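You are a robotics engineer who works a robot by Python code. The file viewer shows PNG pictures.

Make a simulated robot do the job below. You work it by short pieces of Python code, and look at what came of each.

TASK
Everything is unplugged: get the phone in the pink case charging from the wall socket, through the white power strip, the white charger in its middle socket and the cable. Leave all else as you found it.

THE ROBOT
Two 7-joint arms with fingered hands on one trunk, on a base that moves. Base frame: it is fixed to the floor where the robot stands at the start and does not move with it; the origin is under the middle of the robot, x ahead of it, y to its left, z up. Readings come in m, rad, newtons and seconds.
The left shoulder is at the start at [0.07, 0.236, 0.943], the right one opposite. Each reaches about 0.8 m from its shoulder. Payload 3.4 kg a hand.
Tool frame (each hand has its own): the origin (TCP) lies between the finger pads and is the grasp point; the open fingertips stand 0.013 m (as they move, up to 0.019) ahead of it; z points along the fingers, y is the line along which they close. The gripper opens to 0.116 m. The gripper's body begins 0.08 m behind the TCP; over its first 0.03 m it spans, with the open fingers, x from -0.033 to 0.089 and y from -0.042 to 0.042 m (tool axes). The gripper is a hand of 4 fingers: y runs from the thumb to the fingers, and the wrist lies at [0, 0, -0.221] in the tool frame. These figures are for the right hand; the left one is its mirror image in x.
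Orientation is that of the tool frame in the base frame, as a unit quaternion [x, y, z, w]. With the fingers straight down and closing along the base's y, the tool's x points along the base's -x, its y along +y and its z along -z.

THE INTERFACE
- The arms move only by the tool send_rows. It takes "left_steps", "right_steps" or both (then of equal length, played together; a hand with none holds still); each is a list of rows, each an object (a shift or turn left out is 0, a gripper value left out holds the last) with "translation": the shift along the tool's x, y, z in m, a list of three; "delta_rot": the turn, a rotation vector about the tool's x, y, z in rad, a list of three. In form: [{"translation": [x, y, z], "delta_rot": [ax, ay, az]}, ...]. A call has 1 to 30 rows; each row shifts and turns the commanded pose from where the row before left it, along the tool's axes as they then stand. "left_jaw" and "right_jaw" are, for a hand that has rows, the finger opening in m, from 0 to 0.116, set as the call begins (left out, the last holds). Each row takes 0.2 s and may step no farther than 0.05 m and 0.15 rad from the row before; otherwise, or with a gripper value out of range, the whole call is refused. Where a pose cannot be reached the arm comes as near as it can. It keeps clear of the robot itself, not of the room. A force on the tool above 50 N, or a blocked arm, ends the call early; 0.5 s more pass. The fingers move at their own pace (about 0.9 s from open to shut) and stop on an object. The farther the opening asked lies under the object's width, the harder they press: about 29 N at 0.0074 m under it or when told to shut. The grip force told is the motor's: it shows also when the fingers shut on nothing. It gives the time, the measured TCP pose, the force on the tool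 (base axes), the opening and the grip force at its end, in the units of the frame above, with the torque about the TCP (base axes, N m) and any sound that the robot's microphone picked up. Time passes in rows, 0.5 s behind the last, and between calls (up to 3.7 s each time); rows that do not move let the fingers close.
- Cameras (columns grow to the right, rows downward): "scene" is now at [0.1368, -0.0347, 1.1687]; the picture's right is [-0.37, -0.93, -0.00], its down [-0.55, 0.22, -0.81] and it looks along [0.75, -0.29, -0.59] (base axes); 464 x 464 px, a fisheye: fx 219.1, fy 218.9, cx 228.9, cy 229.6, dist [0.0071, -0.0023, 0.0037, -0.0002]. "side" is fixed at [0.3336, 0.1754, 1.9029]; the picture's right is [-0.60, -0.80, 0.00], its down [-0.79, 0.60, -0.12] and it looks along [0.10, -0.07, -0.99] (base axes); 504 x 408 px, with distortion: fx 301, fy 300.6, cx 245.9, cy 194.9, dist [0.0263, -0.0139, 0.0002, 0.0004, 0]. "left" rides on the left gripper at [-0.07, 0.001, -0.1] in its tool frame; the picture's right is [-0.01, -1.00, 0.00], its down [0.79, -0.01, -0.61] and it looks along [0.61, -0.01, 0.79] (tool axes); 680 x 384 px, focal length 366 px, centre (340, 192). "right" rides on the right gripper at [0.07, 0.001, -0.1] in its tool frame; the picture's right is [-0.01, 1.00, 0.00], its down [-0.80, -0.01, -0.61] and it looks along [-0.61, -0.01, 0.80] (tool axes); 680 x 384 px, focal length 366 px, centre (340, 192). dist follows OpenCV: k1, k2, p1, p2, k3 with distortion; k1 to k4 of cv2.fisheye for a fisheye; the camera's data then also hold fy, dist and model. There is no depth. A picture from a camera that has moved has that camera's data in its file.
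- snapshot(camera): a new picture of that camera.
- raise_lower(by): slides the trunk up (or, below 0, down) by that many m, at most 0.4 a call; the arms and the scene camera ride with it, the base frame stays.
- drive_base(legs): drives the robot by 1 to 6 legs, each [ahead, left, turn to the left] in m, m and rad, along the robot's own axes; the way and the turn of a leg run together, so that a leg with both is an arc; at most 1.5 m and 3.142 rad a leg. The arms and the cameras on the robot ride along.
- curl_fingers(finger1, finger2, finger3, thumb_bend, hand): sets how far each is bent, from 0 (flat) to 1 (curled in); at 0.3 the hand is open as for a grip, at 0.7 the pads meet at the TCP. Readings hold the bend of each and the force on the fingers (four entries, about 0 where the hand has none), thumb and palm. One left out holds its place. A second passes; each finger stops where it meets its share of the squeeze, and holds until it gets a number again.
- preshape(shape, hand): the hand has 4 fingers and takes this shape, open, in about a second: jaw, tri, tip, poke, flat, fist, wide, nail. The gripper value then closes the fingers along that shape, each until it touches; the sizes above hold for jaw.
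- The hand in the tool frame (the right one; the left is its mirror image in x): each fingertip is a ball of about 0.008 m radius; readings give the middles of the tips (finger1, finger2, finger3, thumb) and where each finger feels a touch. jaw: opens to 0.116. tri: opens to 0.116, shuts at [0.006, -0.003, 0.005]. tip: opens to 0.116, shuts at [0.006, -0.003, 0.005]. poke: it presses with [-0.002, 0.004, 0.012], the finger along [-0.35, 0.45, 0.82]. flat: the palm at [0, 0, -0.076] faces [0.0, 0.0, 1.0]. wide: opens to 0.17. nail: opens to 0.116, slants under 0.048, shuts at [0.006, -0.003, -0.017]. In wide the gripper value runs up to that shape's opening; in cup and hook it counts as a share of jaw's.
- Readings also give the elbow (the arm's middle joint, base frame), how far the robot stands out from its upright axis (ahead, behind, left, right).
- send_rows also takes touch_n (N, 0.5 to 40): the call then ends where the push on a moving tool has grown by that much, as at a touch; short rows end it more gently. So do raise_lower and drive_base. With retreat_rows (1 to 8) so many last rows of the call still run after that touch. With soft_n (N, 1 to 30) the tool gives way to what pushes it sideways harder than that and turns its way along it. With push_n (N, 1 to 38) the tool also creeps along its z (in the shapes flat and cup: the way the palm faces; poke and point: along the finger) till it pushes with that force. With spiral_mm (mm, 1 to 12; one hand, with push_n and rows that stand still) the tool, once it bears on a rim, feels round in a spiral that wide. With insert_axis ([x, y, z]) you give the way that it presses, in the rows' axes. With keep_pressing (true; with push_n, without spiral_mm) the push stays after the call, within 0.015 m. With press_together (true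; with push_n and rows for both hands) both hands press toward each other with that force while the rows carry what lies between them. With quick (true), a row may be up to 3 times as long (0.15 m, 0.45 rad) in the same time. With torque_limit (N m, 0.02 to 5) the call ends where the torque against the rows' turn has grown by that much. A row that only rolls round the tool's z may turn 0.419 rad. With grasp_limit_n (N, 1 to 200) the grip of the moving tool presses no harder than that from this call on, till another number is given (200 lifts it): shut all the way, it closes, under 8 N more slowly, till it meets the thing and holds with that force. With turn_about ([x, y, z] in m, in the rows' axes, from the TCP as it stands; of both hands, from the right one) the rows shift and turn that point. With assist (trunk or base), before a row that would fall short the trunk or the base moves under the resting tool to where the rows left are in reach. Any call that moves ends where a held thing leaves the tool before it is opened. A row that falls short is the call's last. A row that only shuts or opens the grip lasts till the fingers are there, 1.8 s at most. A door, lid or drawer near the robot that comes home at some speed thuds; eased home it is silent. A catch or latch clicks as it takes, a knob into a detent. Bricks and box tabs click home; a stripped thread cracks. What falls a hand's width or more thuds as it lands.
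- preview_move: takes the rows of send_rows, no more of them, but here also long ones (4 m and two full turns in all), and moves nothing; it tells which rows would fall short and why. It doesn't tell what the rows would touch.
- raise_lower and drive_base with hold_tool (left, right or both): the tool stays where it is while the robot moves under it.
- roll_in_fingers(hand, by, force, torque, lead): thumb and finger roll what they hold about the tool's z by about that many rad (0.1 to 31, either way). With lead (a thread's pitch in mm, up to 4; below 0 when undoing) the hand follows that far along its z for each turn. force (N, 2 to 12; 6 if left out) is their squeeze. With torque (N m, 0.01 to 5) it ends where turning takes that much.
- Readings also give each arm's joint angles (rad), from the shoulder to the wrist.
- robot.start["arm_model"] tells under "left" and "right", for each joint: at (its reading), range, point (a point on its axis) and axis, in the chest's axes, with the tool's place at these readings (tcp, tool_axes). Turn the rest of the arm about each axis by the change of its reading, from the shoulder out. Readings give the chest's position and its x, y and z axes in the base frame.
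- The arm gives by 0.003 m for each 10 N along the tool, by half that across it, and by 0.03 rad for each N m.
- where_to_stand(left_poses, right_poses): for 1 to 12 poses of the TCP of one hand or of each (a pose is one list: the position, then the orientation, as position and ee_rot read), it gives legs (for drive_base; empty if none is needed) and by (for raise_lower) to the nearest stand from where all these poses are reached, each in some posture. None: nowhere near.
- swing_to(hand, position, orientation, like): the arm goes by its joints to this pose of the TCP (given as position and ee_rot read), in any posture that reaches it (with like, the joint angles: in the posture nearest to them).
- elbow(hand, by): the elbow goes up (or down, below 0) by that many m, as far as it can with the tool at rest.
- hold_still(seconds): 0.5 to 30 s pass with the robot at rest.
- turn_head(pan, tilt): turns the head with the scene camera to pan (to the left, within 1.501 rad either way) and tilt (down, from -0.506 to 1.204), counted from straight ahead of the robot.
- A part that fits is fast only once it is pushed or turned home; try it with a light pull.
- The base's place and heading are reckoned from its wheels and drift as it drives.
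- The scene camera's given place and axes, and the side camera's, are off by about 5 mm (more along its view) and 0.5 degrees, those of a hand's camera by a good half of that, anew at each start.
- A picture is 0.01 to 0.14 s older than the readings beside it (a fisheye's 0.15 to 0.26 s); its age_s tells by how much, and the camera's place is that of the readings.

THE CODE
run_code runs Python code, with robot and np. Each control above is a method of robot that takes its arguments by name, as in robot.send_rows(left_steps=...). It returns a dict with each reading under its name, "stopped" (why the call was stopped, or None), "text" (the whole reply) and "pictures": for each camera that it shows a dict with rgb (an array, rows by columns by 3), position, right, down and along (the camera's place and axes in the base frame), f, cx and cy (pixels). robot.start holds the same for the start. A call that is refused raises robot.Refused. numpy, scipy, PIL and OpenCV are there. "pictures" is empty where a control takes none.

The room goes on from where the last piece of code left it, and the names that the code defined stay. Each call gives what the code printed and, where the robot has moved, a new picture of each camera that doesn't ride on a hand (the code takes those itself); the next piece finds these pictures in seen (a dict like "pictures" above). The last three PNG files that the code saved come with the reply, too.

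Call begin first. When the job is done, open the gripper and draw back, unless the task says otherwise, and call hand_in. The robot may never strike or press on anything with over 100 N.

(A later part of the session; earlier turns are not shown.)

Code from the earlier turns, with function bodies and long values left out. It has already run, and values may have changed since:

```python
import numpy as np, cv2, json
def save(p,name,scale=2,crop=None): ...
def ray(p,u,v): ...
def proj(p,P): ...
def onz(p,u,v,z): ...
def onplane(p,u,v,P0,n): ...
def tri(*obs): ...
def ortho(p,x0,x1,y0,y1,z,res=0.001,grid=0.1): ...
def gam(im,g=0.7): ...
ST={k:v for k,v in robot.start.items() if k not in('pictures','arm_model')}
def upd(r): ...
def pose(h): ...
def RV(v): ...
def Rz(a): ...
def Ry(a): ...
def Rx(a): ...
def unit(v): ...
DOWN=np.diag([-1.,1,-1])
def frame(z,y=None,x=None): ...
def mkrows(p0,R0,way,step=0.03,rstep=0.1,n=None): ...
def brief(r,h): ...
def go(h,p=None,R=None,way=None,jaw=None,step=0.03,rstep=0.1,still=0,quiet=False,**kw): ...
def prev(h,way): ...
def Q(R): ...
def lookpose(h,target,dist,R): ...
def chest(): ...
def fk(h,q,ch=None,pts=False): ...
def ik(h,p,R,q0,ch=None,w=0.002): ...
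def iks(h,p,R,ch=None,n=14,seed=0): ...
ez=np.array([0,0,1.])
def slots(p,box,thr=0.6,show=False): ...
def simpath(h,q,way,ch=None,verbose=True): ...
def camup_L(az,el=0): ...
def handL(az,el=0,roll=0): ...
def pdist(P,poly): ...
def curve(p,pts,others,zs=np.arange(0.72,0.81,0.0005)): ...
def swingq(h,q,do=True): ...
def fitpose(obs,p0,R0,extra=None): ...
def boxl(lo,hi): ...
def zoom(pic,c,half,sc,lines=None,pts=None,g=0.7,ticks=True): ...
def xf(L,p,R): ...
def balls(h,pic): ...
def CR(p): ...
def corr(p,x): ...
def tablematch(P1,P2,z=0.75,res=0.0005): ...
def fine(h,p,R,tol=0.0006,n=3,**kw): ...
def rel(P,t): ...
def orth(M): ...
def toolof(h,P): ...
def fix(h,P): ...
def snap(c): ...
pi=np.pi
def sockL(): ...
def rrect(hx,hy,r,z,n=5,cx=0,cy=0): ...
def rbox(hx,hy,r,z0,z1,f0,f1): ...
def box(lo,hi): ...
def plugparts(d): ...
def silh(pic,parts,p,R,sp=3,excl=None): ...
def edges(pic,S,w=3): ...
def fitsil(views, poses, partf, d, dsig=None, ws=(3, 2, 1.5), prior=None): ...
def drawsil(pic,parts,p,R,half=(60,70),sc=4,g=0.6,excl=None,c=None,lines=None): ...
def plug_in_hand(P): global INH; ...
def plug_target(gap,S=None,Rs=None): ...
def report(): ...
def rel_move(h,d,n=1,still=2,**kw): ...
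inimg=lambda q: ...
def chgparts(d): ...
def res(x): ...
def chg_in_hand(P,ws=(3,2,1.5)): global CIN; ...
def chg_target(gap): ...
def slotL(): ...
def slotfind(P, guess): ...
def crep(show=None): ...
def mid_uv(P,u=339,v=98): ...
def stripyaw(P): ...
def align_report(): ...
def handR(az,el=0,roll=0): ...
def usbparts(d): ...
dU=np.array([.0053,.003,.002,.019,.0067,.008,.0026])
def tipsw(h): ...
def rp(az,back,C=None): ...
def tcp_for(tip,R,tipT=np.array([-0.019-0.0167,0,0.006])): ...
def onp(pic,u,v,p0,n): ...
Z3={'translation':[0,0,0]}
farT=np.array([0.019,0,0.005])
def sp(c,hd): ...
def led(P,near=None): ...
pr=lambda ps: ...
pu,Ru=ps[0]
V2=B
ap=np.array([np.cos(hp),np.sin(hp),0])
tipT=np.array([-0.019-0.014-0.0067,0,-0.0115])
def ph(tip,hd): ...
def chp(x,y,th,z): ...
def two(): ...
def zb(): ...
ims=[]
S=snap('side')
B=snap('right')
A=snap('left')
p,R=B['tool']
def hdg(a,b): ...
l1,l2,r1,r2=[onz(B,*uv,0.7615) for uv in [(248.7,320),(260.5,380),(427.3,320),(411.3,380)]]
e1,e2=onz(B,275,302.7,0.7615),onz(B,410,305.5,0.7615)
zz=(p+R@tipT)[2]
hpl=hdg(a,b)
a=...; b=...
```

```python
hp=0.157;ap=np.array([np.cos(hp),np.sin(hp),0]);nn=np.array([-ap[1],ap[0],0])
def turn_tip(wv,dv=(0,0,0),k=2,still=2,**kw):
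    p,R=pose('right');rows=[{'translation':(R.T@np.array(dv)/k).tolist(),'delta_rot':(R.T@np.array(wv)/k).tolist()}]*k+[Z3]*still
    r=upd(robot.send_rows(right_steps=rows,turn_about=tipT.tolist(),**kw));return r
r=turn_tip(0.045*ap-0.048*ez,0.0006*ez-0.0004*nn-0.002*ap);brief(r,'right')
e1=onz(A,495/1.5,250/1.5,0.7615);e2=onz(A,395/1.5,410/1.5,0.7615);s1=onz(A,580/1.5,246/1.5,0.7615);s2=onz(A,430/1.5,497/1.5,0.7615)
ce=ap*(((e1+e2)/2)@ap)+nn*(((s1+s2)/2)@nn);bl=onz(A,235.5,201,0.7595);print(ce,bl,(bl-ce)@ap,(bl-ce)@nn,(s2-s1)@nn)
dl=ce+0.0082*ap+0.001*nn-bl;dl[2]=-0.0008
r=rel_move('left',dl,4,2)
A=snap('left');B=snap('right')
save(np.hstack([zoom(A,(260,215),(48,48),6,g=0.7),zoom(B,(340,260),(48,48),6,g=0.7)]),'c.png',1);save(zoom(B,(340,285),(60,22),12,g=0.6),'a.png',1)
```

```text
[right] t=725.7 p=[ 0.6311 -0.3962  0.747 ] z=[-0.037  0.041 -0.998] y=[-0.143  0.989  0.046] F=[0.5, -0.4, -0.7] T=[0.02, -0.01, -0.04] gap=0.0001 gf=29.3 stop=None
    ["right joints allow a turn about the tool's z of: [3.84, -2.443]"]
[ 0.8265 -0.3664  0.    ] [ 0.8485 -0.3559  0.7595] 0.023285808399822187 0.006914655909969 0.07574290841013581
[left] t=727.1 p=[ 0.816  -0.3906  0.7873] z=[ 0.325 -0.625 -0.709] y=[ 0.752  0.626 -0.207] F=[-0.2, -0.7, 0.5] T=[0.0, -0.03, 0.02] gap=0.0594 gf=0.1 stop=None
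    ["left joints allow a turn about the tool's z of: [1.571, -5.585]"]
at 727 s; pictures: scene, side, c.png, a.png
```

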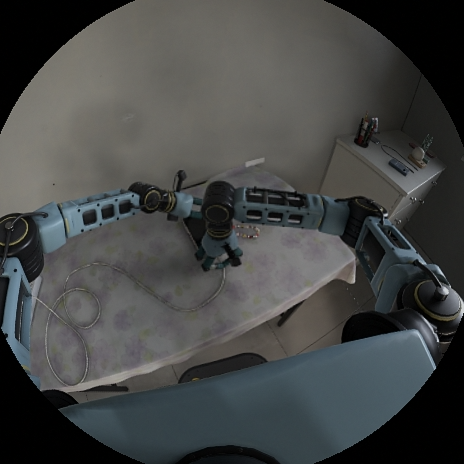

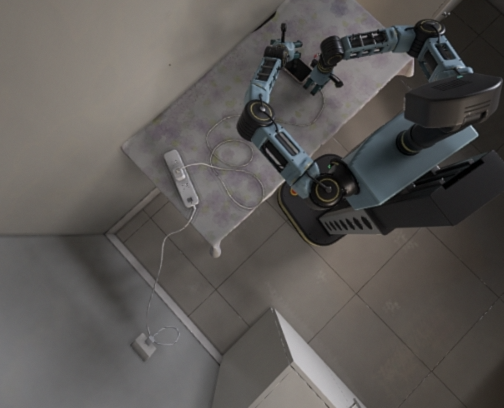

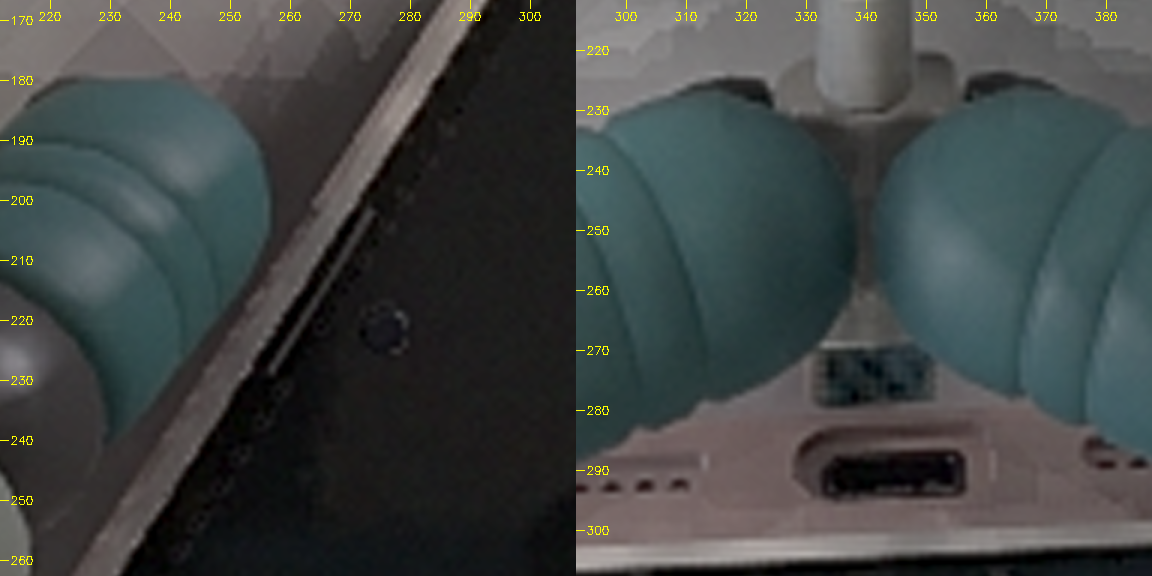

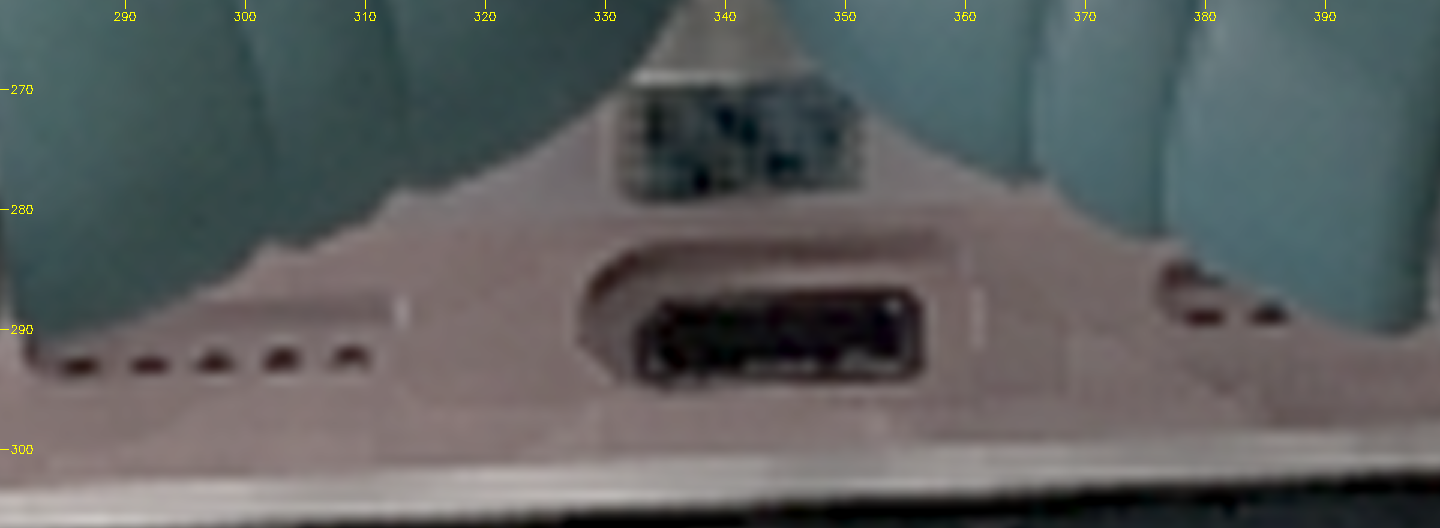

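```python
r=rel_move('left',-0.0015*ap-0.0012*ez,1,0)
r=rel_move('right',0.0011*nn+0.004*ap,3,3);ims=[zb()]
r=rel_move('right',0.004*ap,4,3);print(ST['right_mean force'],ST['left_finger forces']);ims.append(zb())
r=rel_move('right',0.004*ap,4,3);print(ST['right_mean force'],ST['left_finger forces']);ims.append(zb())
r=rel_move('right',0.004*ap,4,3);print(ST['right_mean force'],ST['left_finger forces']);ims.append(zb())
save(np.vstack([np.hstack(ims[:2]),np.hstack(ims[2:])]),'a.png',1)
```

```text
[left] t=727.6 p=[ 0.8148 -0.3907  0.7873] z=[ 0.325 -0.625 -0.709] y=[ 0.752  0.626 -0.207] F=[-0.5, -0.7, 1.1] T=[0.03, 0.02, -0.02] gap=0.0598 gf=0.1 stop=None
    ["left joints allow a turn about the tool's z of: [1.571, -5.585]"]
[right] t=728.9 p=[ 0.6334 -0.3938  0.7483] z=[-0.037  0.043 -0.998] y=[-0.143  0.989  0.048] F=[-0.2, -0.5, -0.3] T=[0.01, 0.03, -0.01] gap=0.0001 gf=28.8 stop=None
    ["right joints allow a turn about the tool's z of: [3.84, -2.443]"]
[right] t=730.4 p=[ 0.6374 -0.3923  0.7467] z=[-0.037  0.043 -0.998] y=[-0.143  0.989  0.048] F=[-0.9, 0.0, -0.6] T=[0.0, 0.05, -0.04] gap=0.0001 gf=29.3 stop=None
    ["right joints allow a turn about the tool's z of: [3.84, -2.443]"]
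[-1.08, -0.37, -0.8] [0.0, 0.3, 0.0, 0.0, 0.1, 0.0]
[right] t=732.0 p=[ 0.6418 -0.3933  0.7456] z=[-0.037  0.041 -0.998] y=[-0.145  0.988  0.046] F=[-3.4, -0.9, 1.0] T=[0.02, -0.05, 0.02] gap=0.0001 gf=29.3 stop=None
    ["right joints allow a turn about the tool's z of: [3.84, -2.443]"]
[-2.54, -0.48, 0.47] [0.0, 2.8, 0.0, 0.0, 0.0, 0.1]
[right] t=733.8 p=[ 0.6433 -0.3928  0.7462] z=[-0.037  0.043 -0.998] y=[-0.145  0.988  0.048] F=[-6.0, -0.9, 0.7] T=[0.01, -0.06, -0.01] gap=0.0001 gf=29.2 stop=None
    ["right joints allow a turn about the tool's z of: [3.84, -2.443]"]
[-5.75, -1.16, 0.26] [0.0, 5.8, 0.1, 0.1, 0.0, 0.0]
at 734 s; pictures: scene, side, a.png
```

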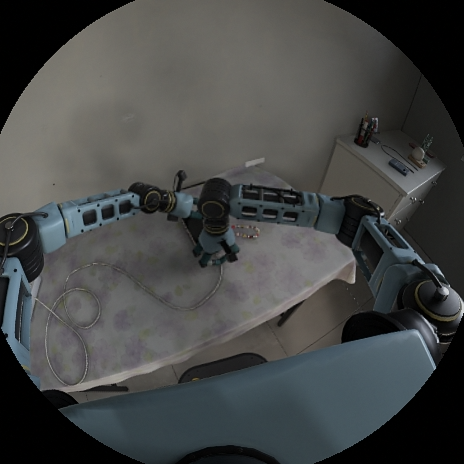

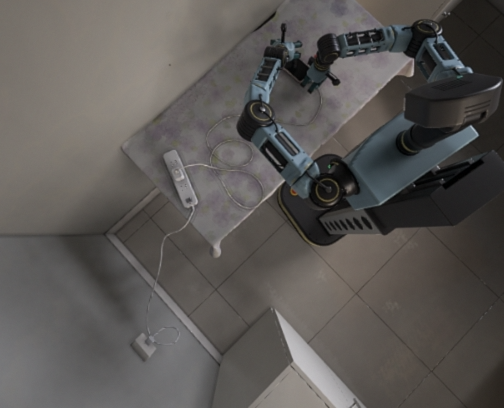

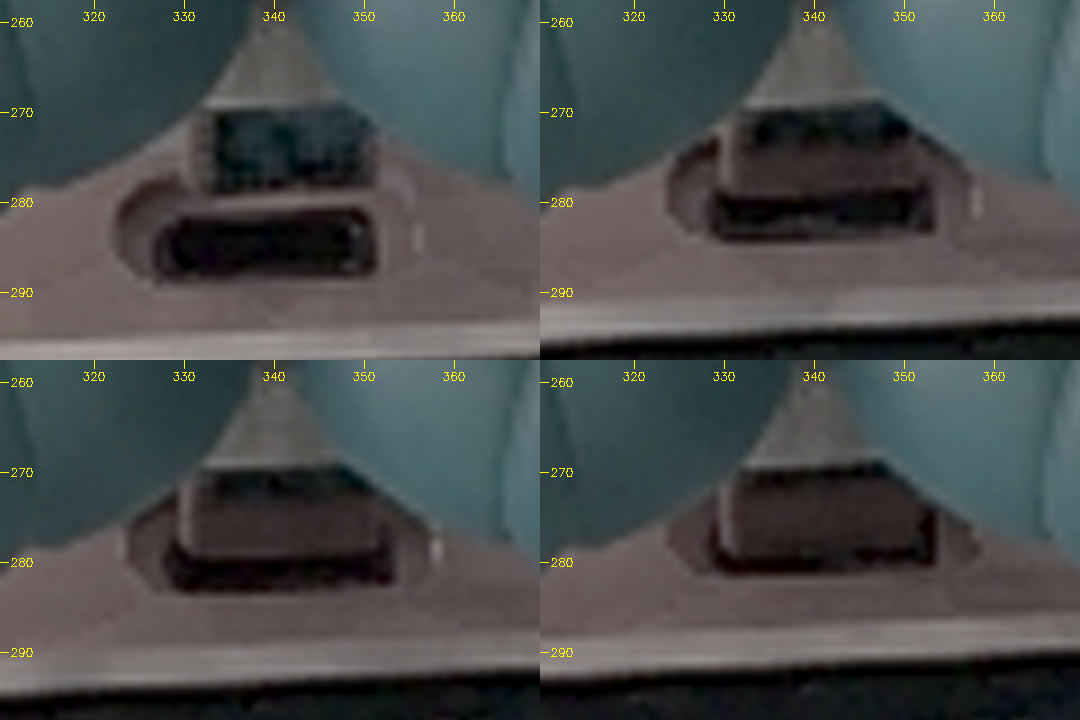

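```python
ims=[]
for i in range(6):
    r=rel_move('right',0.004*ap,4,2);print(ST['right_mean force'],ST['left_finger forces']);ims.append(zb())
    if 'heard' in r['text'] or abs(ST['right_mean force'][0])>19 or r['stopped']:break
while len(ims)<6:ims.append(ims[0]*0)
save(np.vstack([np.hstack(ims[:3]),np.hstack(ims[3:])]),'a.png',1)
A=snap('left');save(A,'b.png',1)
```

```text
[right] t=735.6 p=[ 0.6459 -0.3912  0.7457] z=[-0.037  0.043 -0.998] y=[-0.145  0.988  0.048] F=[-11.6, -2.1, 0.0] T=[0.02, -0.15, -0.02] gap=0.0001 gf=28.7 stop=None
    ["right joints allow a turn about the tool's z of: [3.84, -2.443]"]
[-10.51, -1.8, 1.02] [0.1, 10.2, 0.0, 0.1, 0.1, 0.1]
[right] t=737.4 p=[ 0.6498 -0.3922  0.7459] z=[-0.035  0.042 -0.999] y=[-0.145  0.988  0.046] F=[-15.5, -3.2, 3.2] T=[0.08, -0.3, -0.06] gap=0.0001 gf=28.7 stop=None
    ["right joints allow a turn about the tool's z of: [3.84, -2.269]"]
[-15.58, -2.7, 2.77] [0.0, 14.9, 0.0, 0.0, 0.0, 0.1]
[right] t=739.2 p=[ 0.6524 -0.3903  0.7465] z=[-0.035  0.041 -0.999] y=[-0.147  0.988  0.046] F=[-20.7, -3.1, 2.1] T=[0.08, -0.33, -0.02] gap=0.0001 gf=29.4 stop=None
    ["right joints allow a turn about the tool's z of: [3.84, -2.269]"]
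[-19.9, -3.44, 2.58] [0.1, 19.0, 0.0, 0.0, 0.0, 0.1]
at 739 s; pictures: scene, side, a.png, b.png
```

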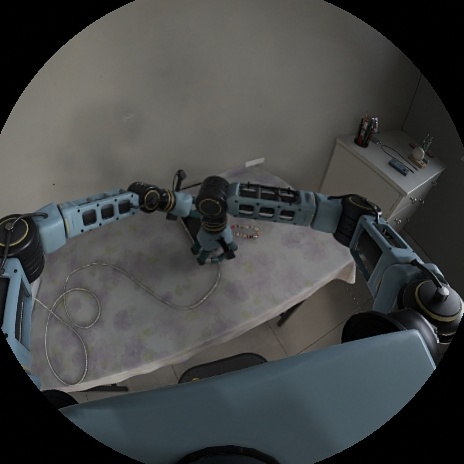

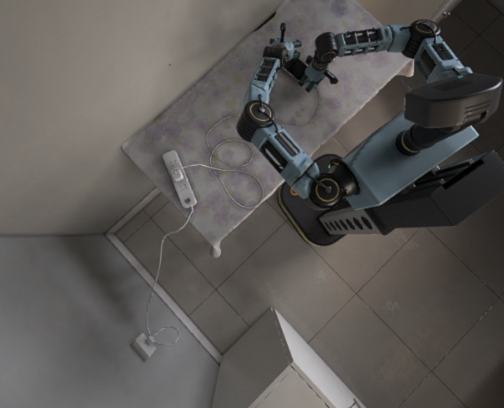

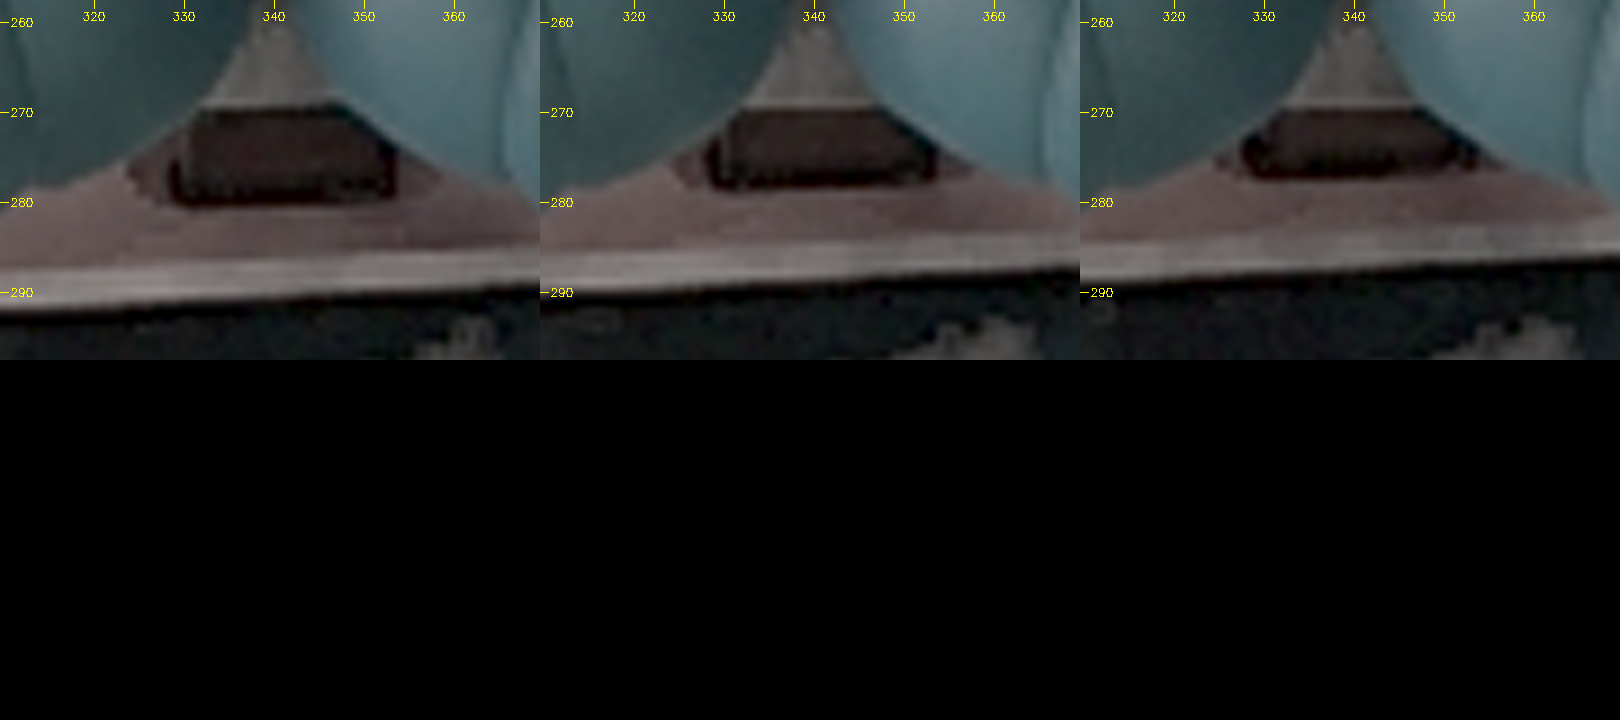

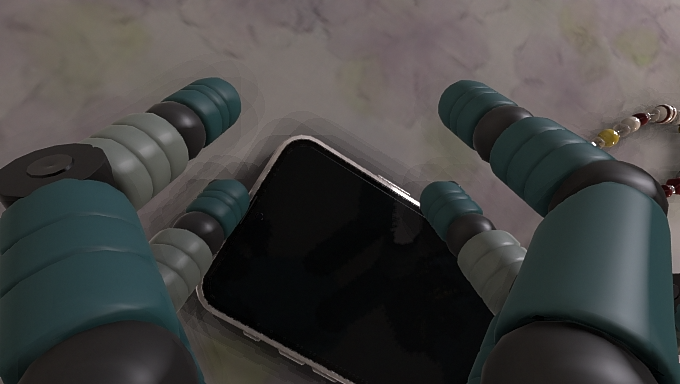

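```python
ims=[]
def rep(r):
    print(ST['right_mean force'],ST['right_torque'],ST['left_finger forces'][1],'HEARD' if 'heard' in r['text'] else '',r['stopped']);ims.append(zb());return 'heard' in r['text'] or r['stopped']
def wig(axis,a):
    p,R=pose('right');w=(R.T@axis*a);rows=[{'delta_rot':(w/2).tolist()}]*2+[{'delta_rot':(-w/2).tolist()}]*4+[{'delta_rot':(w/2).tolist()}]*2+[Z3]*2
    return upd(robot.send_rows(right_steps=rows,turn_about=(tipT+[0.002,0,0]).tolist()))
done=rep(rel_move('right',0.0007*ez+0.001*ap,1,3))
if not done: done=rep(wig(ez,0.03))
if not done: done=rep(wig(nn,0.025))
save(np.hstack(ims),'a.png',1)
```

```text
[right] t=740.2 p=[ 0.6531 -0.39    0.7464] z=[-0.035  0.041 -0.999] y=[-0.147  0.988  0.046] F=[-21.2, -3.3, 1.7] T=[0.1, -0.28, 0.0] gap=0.0001 gf=29.0 stop=None
    ["right joints allow a turn about the tool's z of: [3.84, -2.269]"]
[-20.99, -3.53, 2.37] [0.1, -0.28, 0.0] 20.0  None
[-19.43, -3.76, 2.56] [0.06, -0.27, -0.02] 19.3 HEARD None
at 742 s; pictures: scene, side, a.png
```

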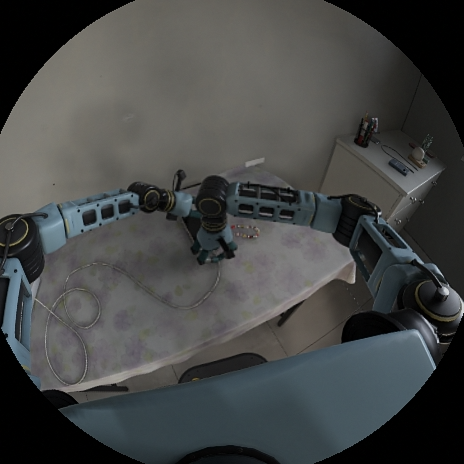

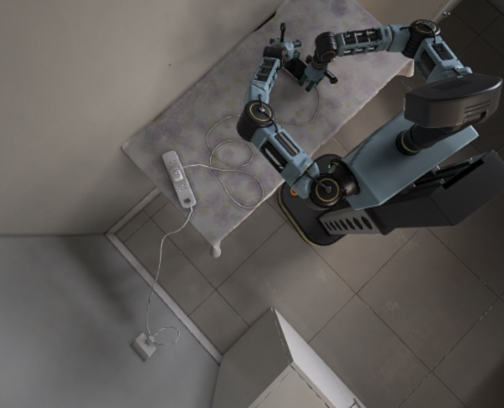

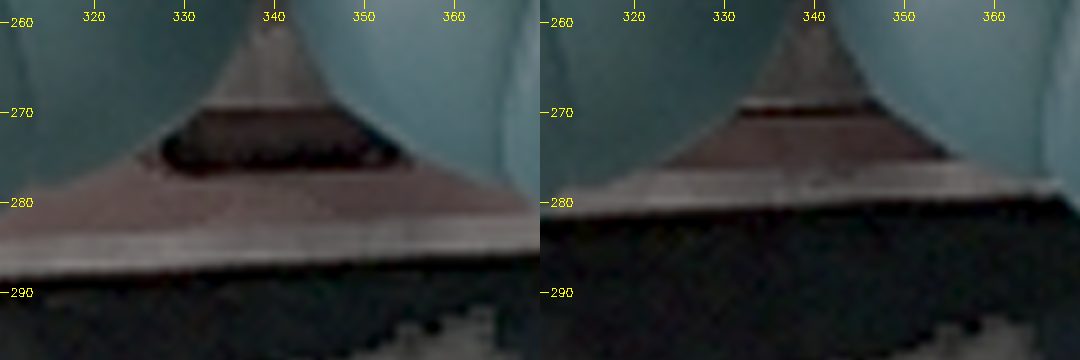

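```python
print(ST['heard'])
r=rel_move('right',-0.012*ap,6,2);print(ST['right_mean force'],ST['left_finger forces'])
for i in range(3):
    F=-np.array(ST['right_mean force'])@ap
    if ST['left_finger forces'][1]<1.5:break
    r=rel_move('right',-min(0.006,ST['left_finger forces'][1]*0.0008)*ap,3,3);print(ST['right_mean force'],ST['left_finger forces'])
r=upd(robot.send_rows(right_steps=[Z3]*4,right_jaw=0.025));brief(r,'right')
r=rel_move('right',0.03*ez,4,0);r=rel_move('right',0.02*ez-0.04*ap,3,1)
r=rel_move('left',0.004*ap+0.001*ez,1,0);r=rel_move('left',0.05*ez+0.005*ap,3,1)
B=snap('right');save(B,'b.png',1.5);uv=proj(B,np.array([[0.683,-0.387,0.756]]))[0];save(zoom(B,uv,(50,40),9),'a.png',1)
```

```text
snap
[right] t=744.5 p=[ 0.6457 -0.3919  0.7464] z=[-0.037  0.043 -0.998] y=[-0.145  0.988  0.048] F=[-8.0, -0.9, 0.6] T=[0.02, -0.07, -0.03] gap=0.0001 gf=28.4 stop=None
    ["right joints allow a turn about the tool's z of: [3.84, -2.443]"]
[-9.69, -1.32, 0.1] [0.1, 8.1, 0.0, 0.1, 0.1, 0.1]
[right] t=746.5 p=[ 0.641  -0.3915  0.7465] z=[-0.039  0.043 -0.998] y=[-0.143  0.989  0.048] F=[0.9, -0.4, -1.4] T=[-0.02, 0.05, -0.01] gap=0.0001 gf=28.9 stop=None
    ["right joints allow a turn about the tool's z of: [3.84, -2.443]"]
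[0.2, -0.22, -0.92] [0.1, 0.0, 0.0, 0.1, 0.0, 0.1]
[right] t=748.1 p=[ 0.6409 -0.3915  0.7467] z=[-0.037  0.043 -0.998] y=[-0.143  0.989  0.048] F=[0.1, 0.2, 0.0] T=[0.01, 0.0, 0.02] gap=0.0251 gf=0.1 stop=None
    ["right joints allow a turn about the tool's z of: [3.84, -2.443]"]
[right] t=749.4 p=[ 0.6408 -0.3919  0.7759] z=[-0.037  0.043 -0.998] y=[-0.143  0.989  0.048] F=[0.3, -0.5, 0.5] T=[0.05, -0.02, 0.0] gap=0.0251 gf=0.0 stop=None
    ["right joints allow a turn about the tool's z of: [3.665, -2.443]"]
[right] t=750.5 p=[ 0.6011 -0.3996  0.7944] z=[-0.035  0.046 -0.998] y=[-0.139  0.989  0.05 ] F=[0.6, 0.0, -0.9] T=[0.02, -0.01, 0.0] gap=0.0251 gf=0.0 stop=None
    ["right joints allow a turn about the tool's z of: [3.491, -2.443]"]
[left] t=751.1 p=[ 0.8176 -0.3913  0.7881] z=[ 0.325 -0.623 -0.711] y=[ 0.751  0.627 -0.206] F=[-0.5, 0.6, 0.5] T=[0.0, -0.03, 0.02] gap=0.0594 gf=0.1 stop=None
    ["left joints allow a turn about the tool's z of: [1.396, -5.585]"]
[left] t=752.2 p=[ 0.8217 -0.39    0.8367] z=[ 0.325 -0.625 -0.71 ] y=[ 0.753  0.625 -0.206] F=[1.4, -0.1, -0.3] T=[0.02, 0.0, 0.0] gap=0.0594 gf=0.0 stop=None
    ["left joints allow a turn about the tool's z of: [1.571, -5.411]"]
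at 752 s; pictures: scene, side, b.png, a.png
```

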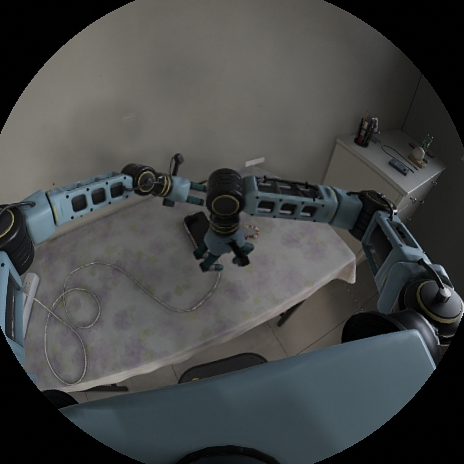

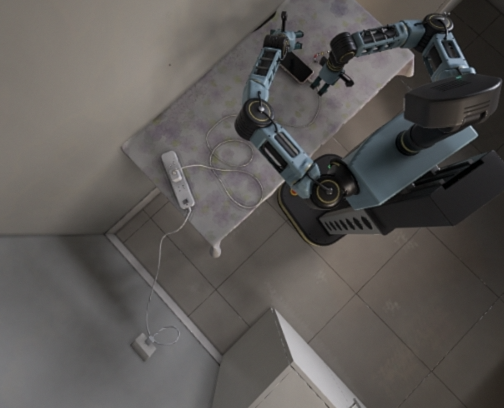

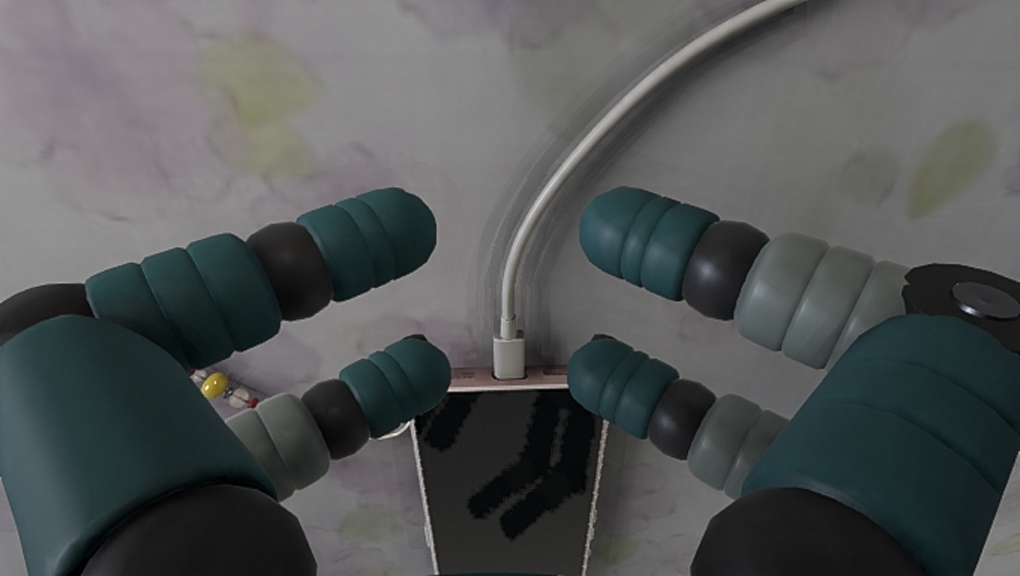

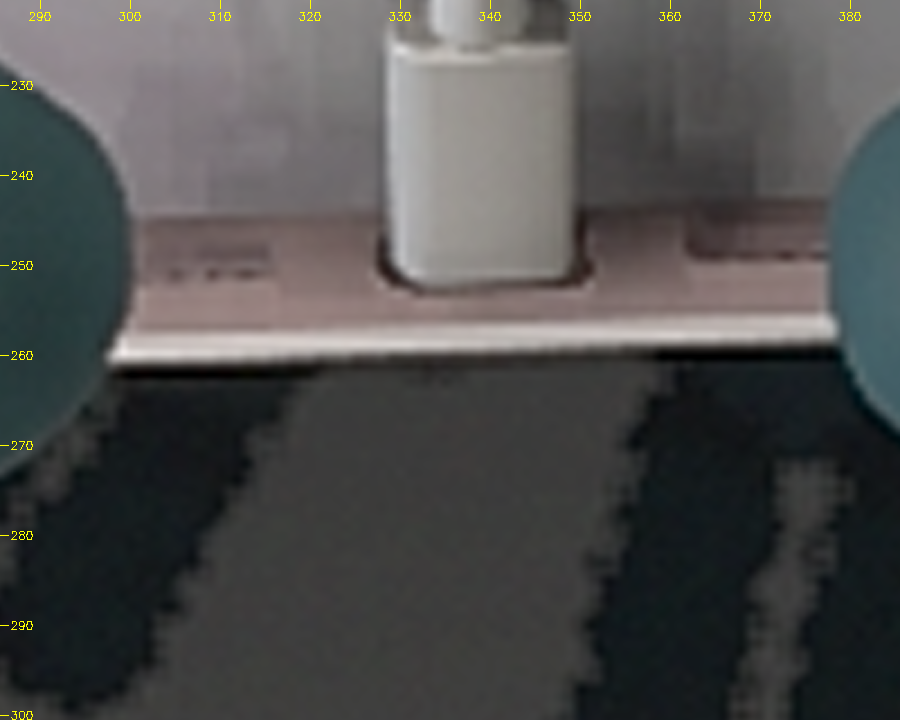

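```python
S=snap('side');save(zoom(S,(185,180),(50,45),7),'c.png',1)
n1=onz(S,189,206,0.781);f1=onz(S,169,152.5,0.781);hd=hdg(n1,f1);print(n1,f1,hd)
sa=np.array([np.cos(hd),np.sin(hd),0]);Rs=handL(hd,-0.8)
Gs=n1+0.04*sa;Gs[2]=0.768;Ps=Gs-Rs@farT
pL,RL=pose('left')
way=[(np.array([0.76,-0.27,0.93]),handL(-1.1,-0.7,-0.2)),(np.array([0.62,0.05,0.98]),handL(-0.7,-0.7)),(Ps+0.15*ez,Rs),(Ps+0.08*ez,Rs)]
rr=prev('left',way+[(Ps,Rs)])
if 'every row' in rr['text']:
    r=go('left',way=way,jaw=0.116,step=0.045,rstep=0.14,still=2);print(ST['left_joint angles'],ST['left_elbow'])
A=snap('left');save(A,'a.png',1.5);print(led(A))
```

```text
[0.5366 0.2888 0.781 ] [0.749  0.2306 0.781 ] -0.26769444420169813
13 every row is in reach
left fingertips at the last pose, as now bent (base frame): [[0.612, 0.307, 0.794], [0.585, 0.315, 0.768], [0.565, 0.241, 0.767], [0.592, 0.234, 0.794]]
[left] t=757.6 p=[0.5853 0.2758 0.8661] z=[ 0.674 -0.187 -0.715] y=[ 0.265  0.964 -0.003] F=[-0.3, -0.6, -0.7] T=[0.0, 0.0, 0.01] gap=0.1154 gf=0.1 stop=None
    ["left joints allow a turn about the tool's z of: [0.698, -5.411]"]
[2.231, 2.313, -1.932, 1.806, -1.457, 1.215, -2.302] [0.1751, 0.1688, 0.965]
(array([327.16, 271.5 ]), array([0.5476, 0.2899, 0.781 ]), 38, array([45., 10.,  9.]))
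at 758 s; pictures: scene, side, c.png, a.png
```

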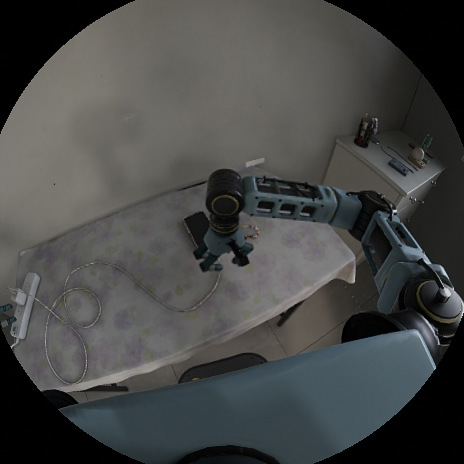

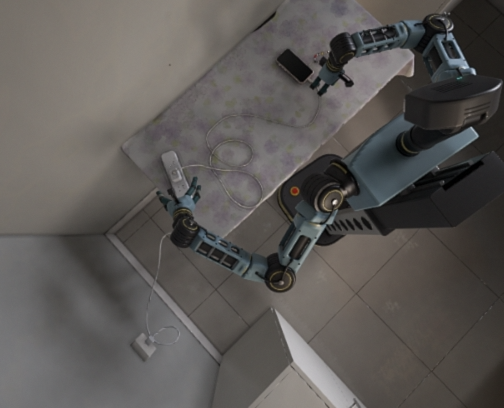

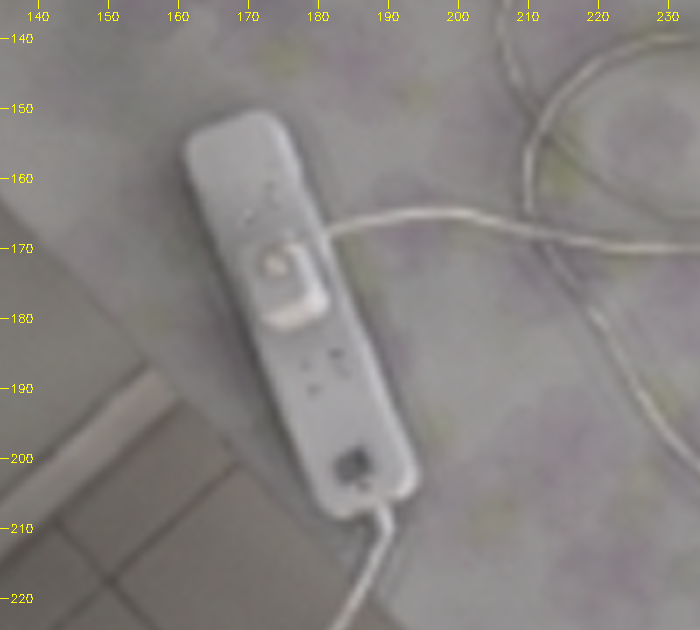

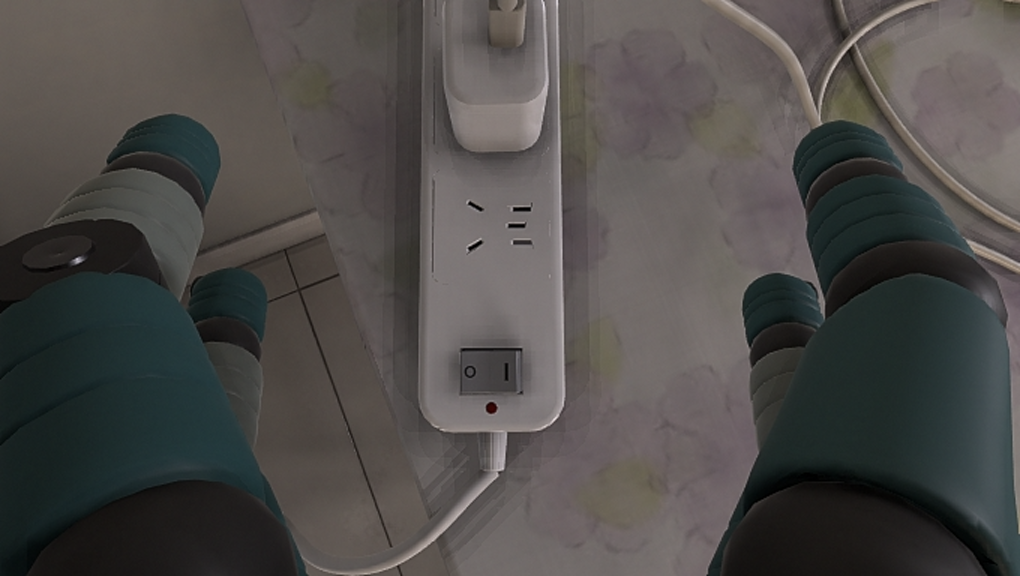

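```python
RK=onz(A,511/1.5,372/1.5,0.7875);print(RK)
f3T=np.array([0.019,-0.038,0.005])
pL,RL=pose('left')
r=go('left',RK+0.025*ez-RL@f3T,RL,jaw=0.06,step=0.015,still=3)
A=snap('left');im1=zoom(A,(440,230),(90,70),4,g=0.6)
pL,RL=pose('left');print(pL+RL@f3T,led(A))
save(A,'a.png',1.5)
```

```text
[0.5581 0.2796 0.7875]
[left] t=759.4 p=[0.5763 0.316  0.8288] z=[ 0.674 -0.187 -0.715] y=[ 0.265  0.964 -0.003] F=[0.2, 0.2, -0.7] T=[0.02, 0.0, 0.04] gap=0.0584 gf=0.1 stop=None
    ["left joints allow a turn about the tool's z of: [0.524, -6.283]"]
[0.5564 0.2805 0.8111] (array([408.78, 234.35]), array([0.5469, 0.2896, 0.781 ]), 54, array([42.,  8.,  8.]))
at 759 s; pictures: scene, side, a.png
```

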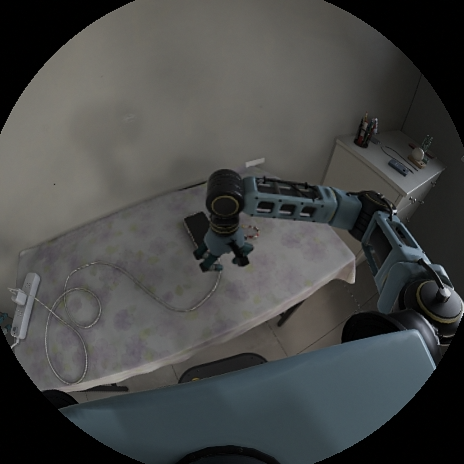

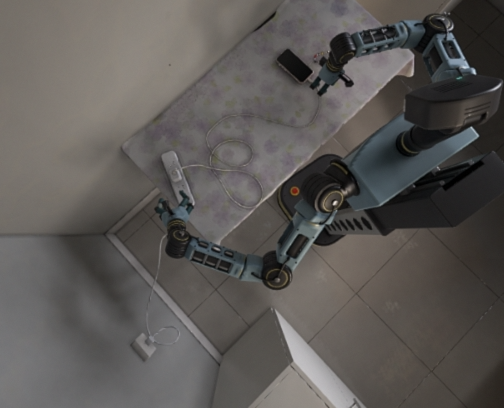

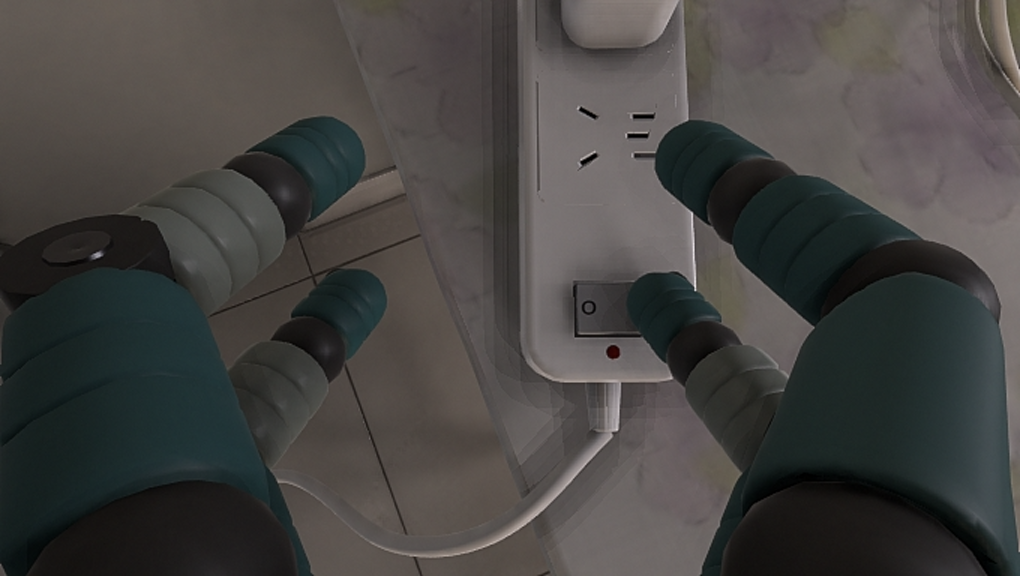

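```python
r=rel_move('left',-0.011*ez-0.001*RL[:,1],3,0)
p,R=pose('left');dn=(R.T@(-0.001*ez)).tolist();up=(R.T@(0.006*ez)).tolist()
r=upd(robot.send_rows(left_steps=[{'translation':dn}]*14+[{'translation':up}]*4,touch_n=6,retreat_rows=4));brief(r,'left')
upd(robot.hold_still(seconds=1.0))
A=snap('left');print(led(A));save(A,'a.png',1.5)
B=snap('right');save(B,'b.png',1.2)
```

```text
[left] t=760.4 p=[0.5761 0.3148 0.8168] z=[ 0.674 -0.187 -0.715] y=[ 0.265  0.964 -0.003] F=[0.0, -0.7, 0.0] T=[0.02, 0.02, 0.03] gap=0.0593 gf=0.1 stop=None
    ["left joints allow a turn about the tool's z of: [0.349, -6.283]"]
[left] t=764.6 p=[0.5767 0.315  0.8276] z=[ 0.674 -0.187 -0.715] y=[ 0.265  0.964 -0.003] F=[-0.2, -0.2, -0.9] T=[0.02, -0.02, -0.02] gap=0.0592 gf=0.1 stop=None
    ["left joints allow a turn about the tool's z of: [0.524, -6.283]", 'heard: click']
(array([404.33, 229.92]), array([0.5478, 0.2897, 0.781 ]), 61, array([45., 10.,  9.]))
at 766 s; pictures: scene, side, a.png, b.png
```

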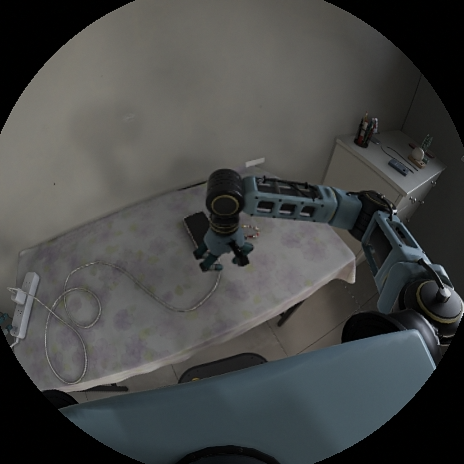

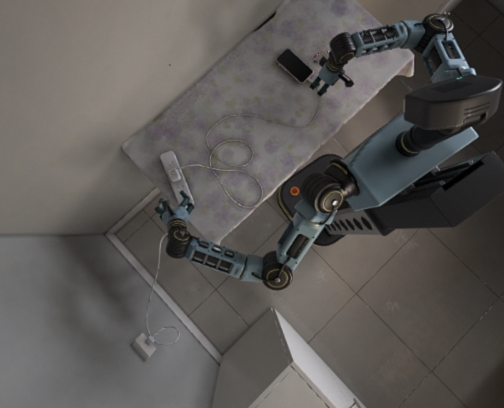

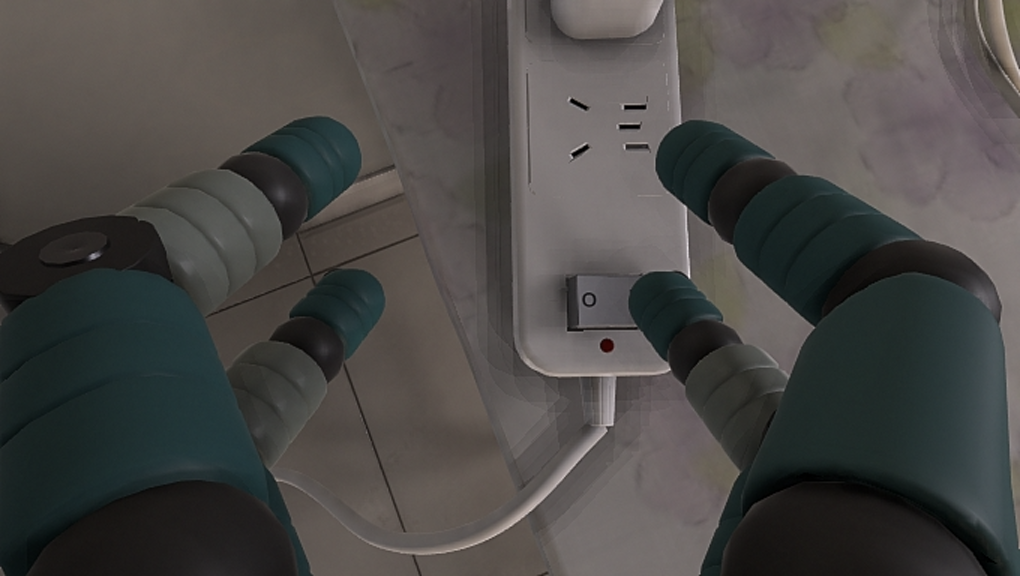

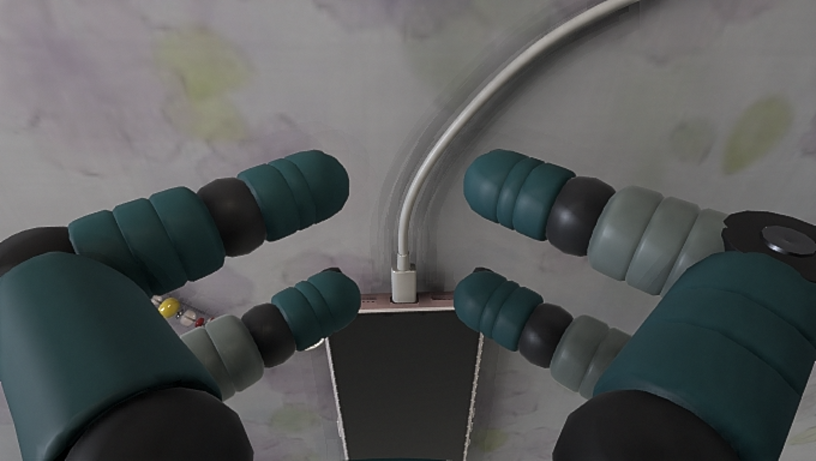

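```python
r=go('right',np.array([0.69,-0.385,0.90]),Rz(0.16)@DOWN@Ry(0.0),jaw=0.10,step=0.03,still=2)
B=snap('right');save(B,'b.png',1.2)
A=snap('left');print(led(A));save(zoom(A,(400,210),(50,40),8,g=0.6),'a.png',1)
S=snap('side');save(zoom(S,(155,335),(45,40),10,g=0.8),'c.png',1)
```

```text
[right] t=767.9 p=[ 0.6879 -0.3841  0.9013] z=[-0.004  0.002 -1.   ] y=[-0.163  0.987  0.002] F=[1.1, 0.0, -0.4] T=[0.0, 0.01, 0.01] gap=0.1004 gf=0.1 stop=None
    ["right joints allow a turn about the tool's z of: [3.665, -2.269]"]
(array([404.33, 229.92]), array([0.5479, 0.2897, 0.781 ]), 61, array([45.,  9.,  9.]))
at 768 s; pictures: scene, side, b.png, a.png, c.png
```

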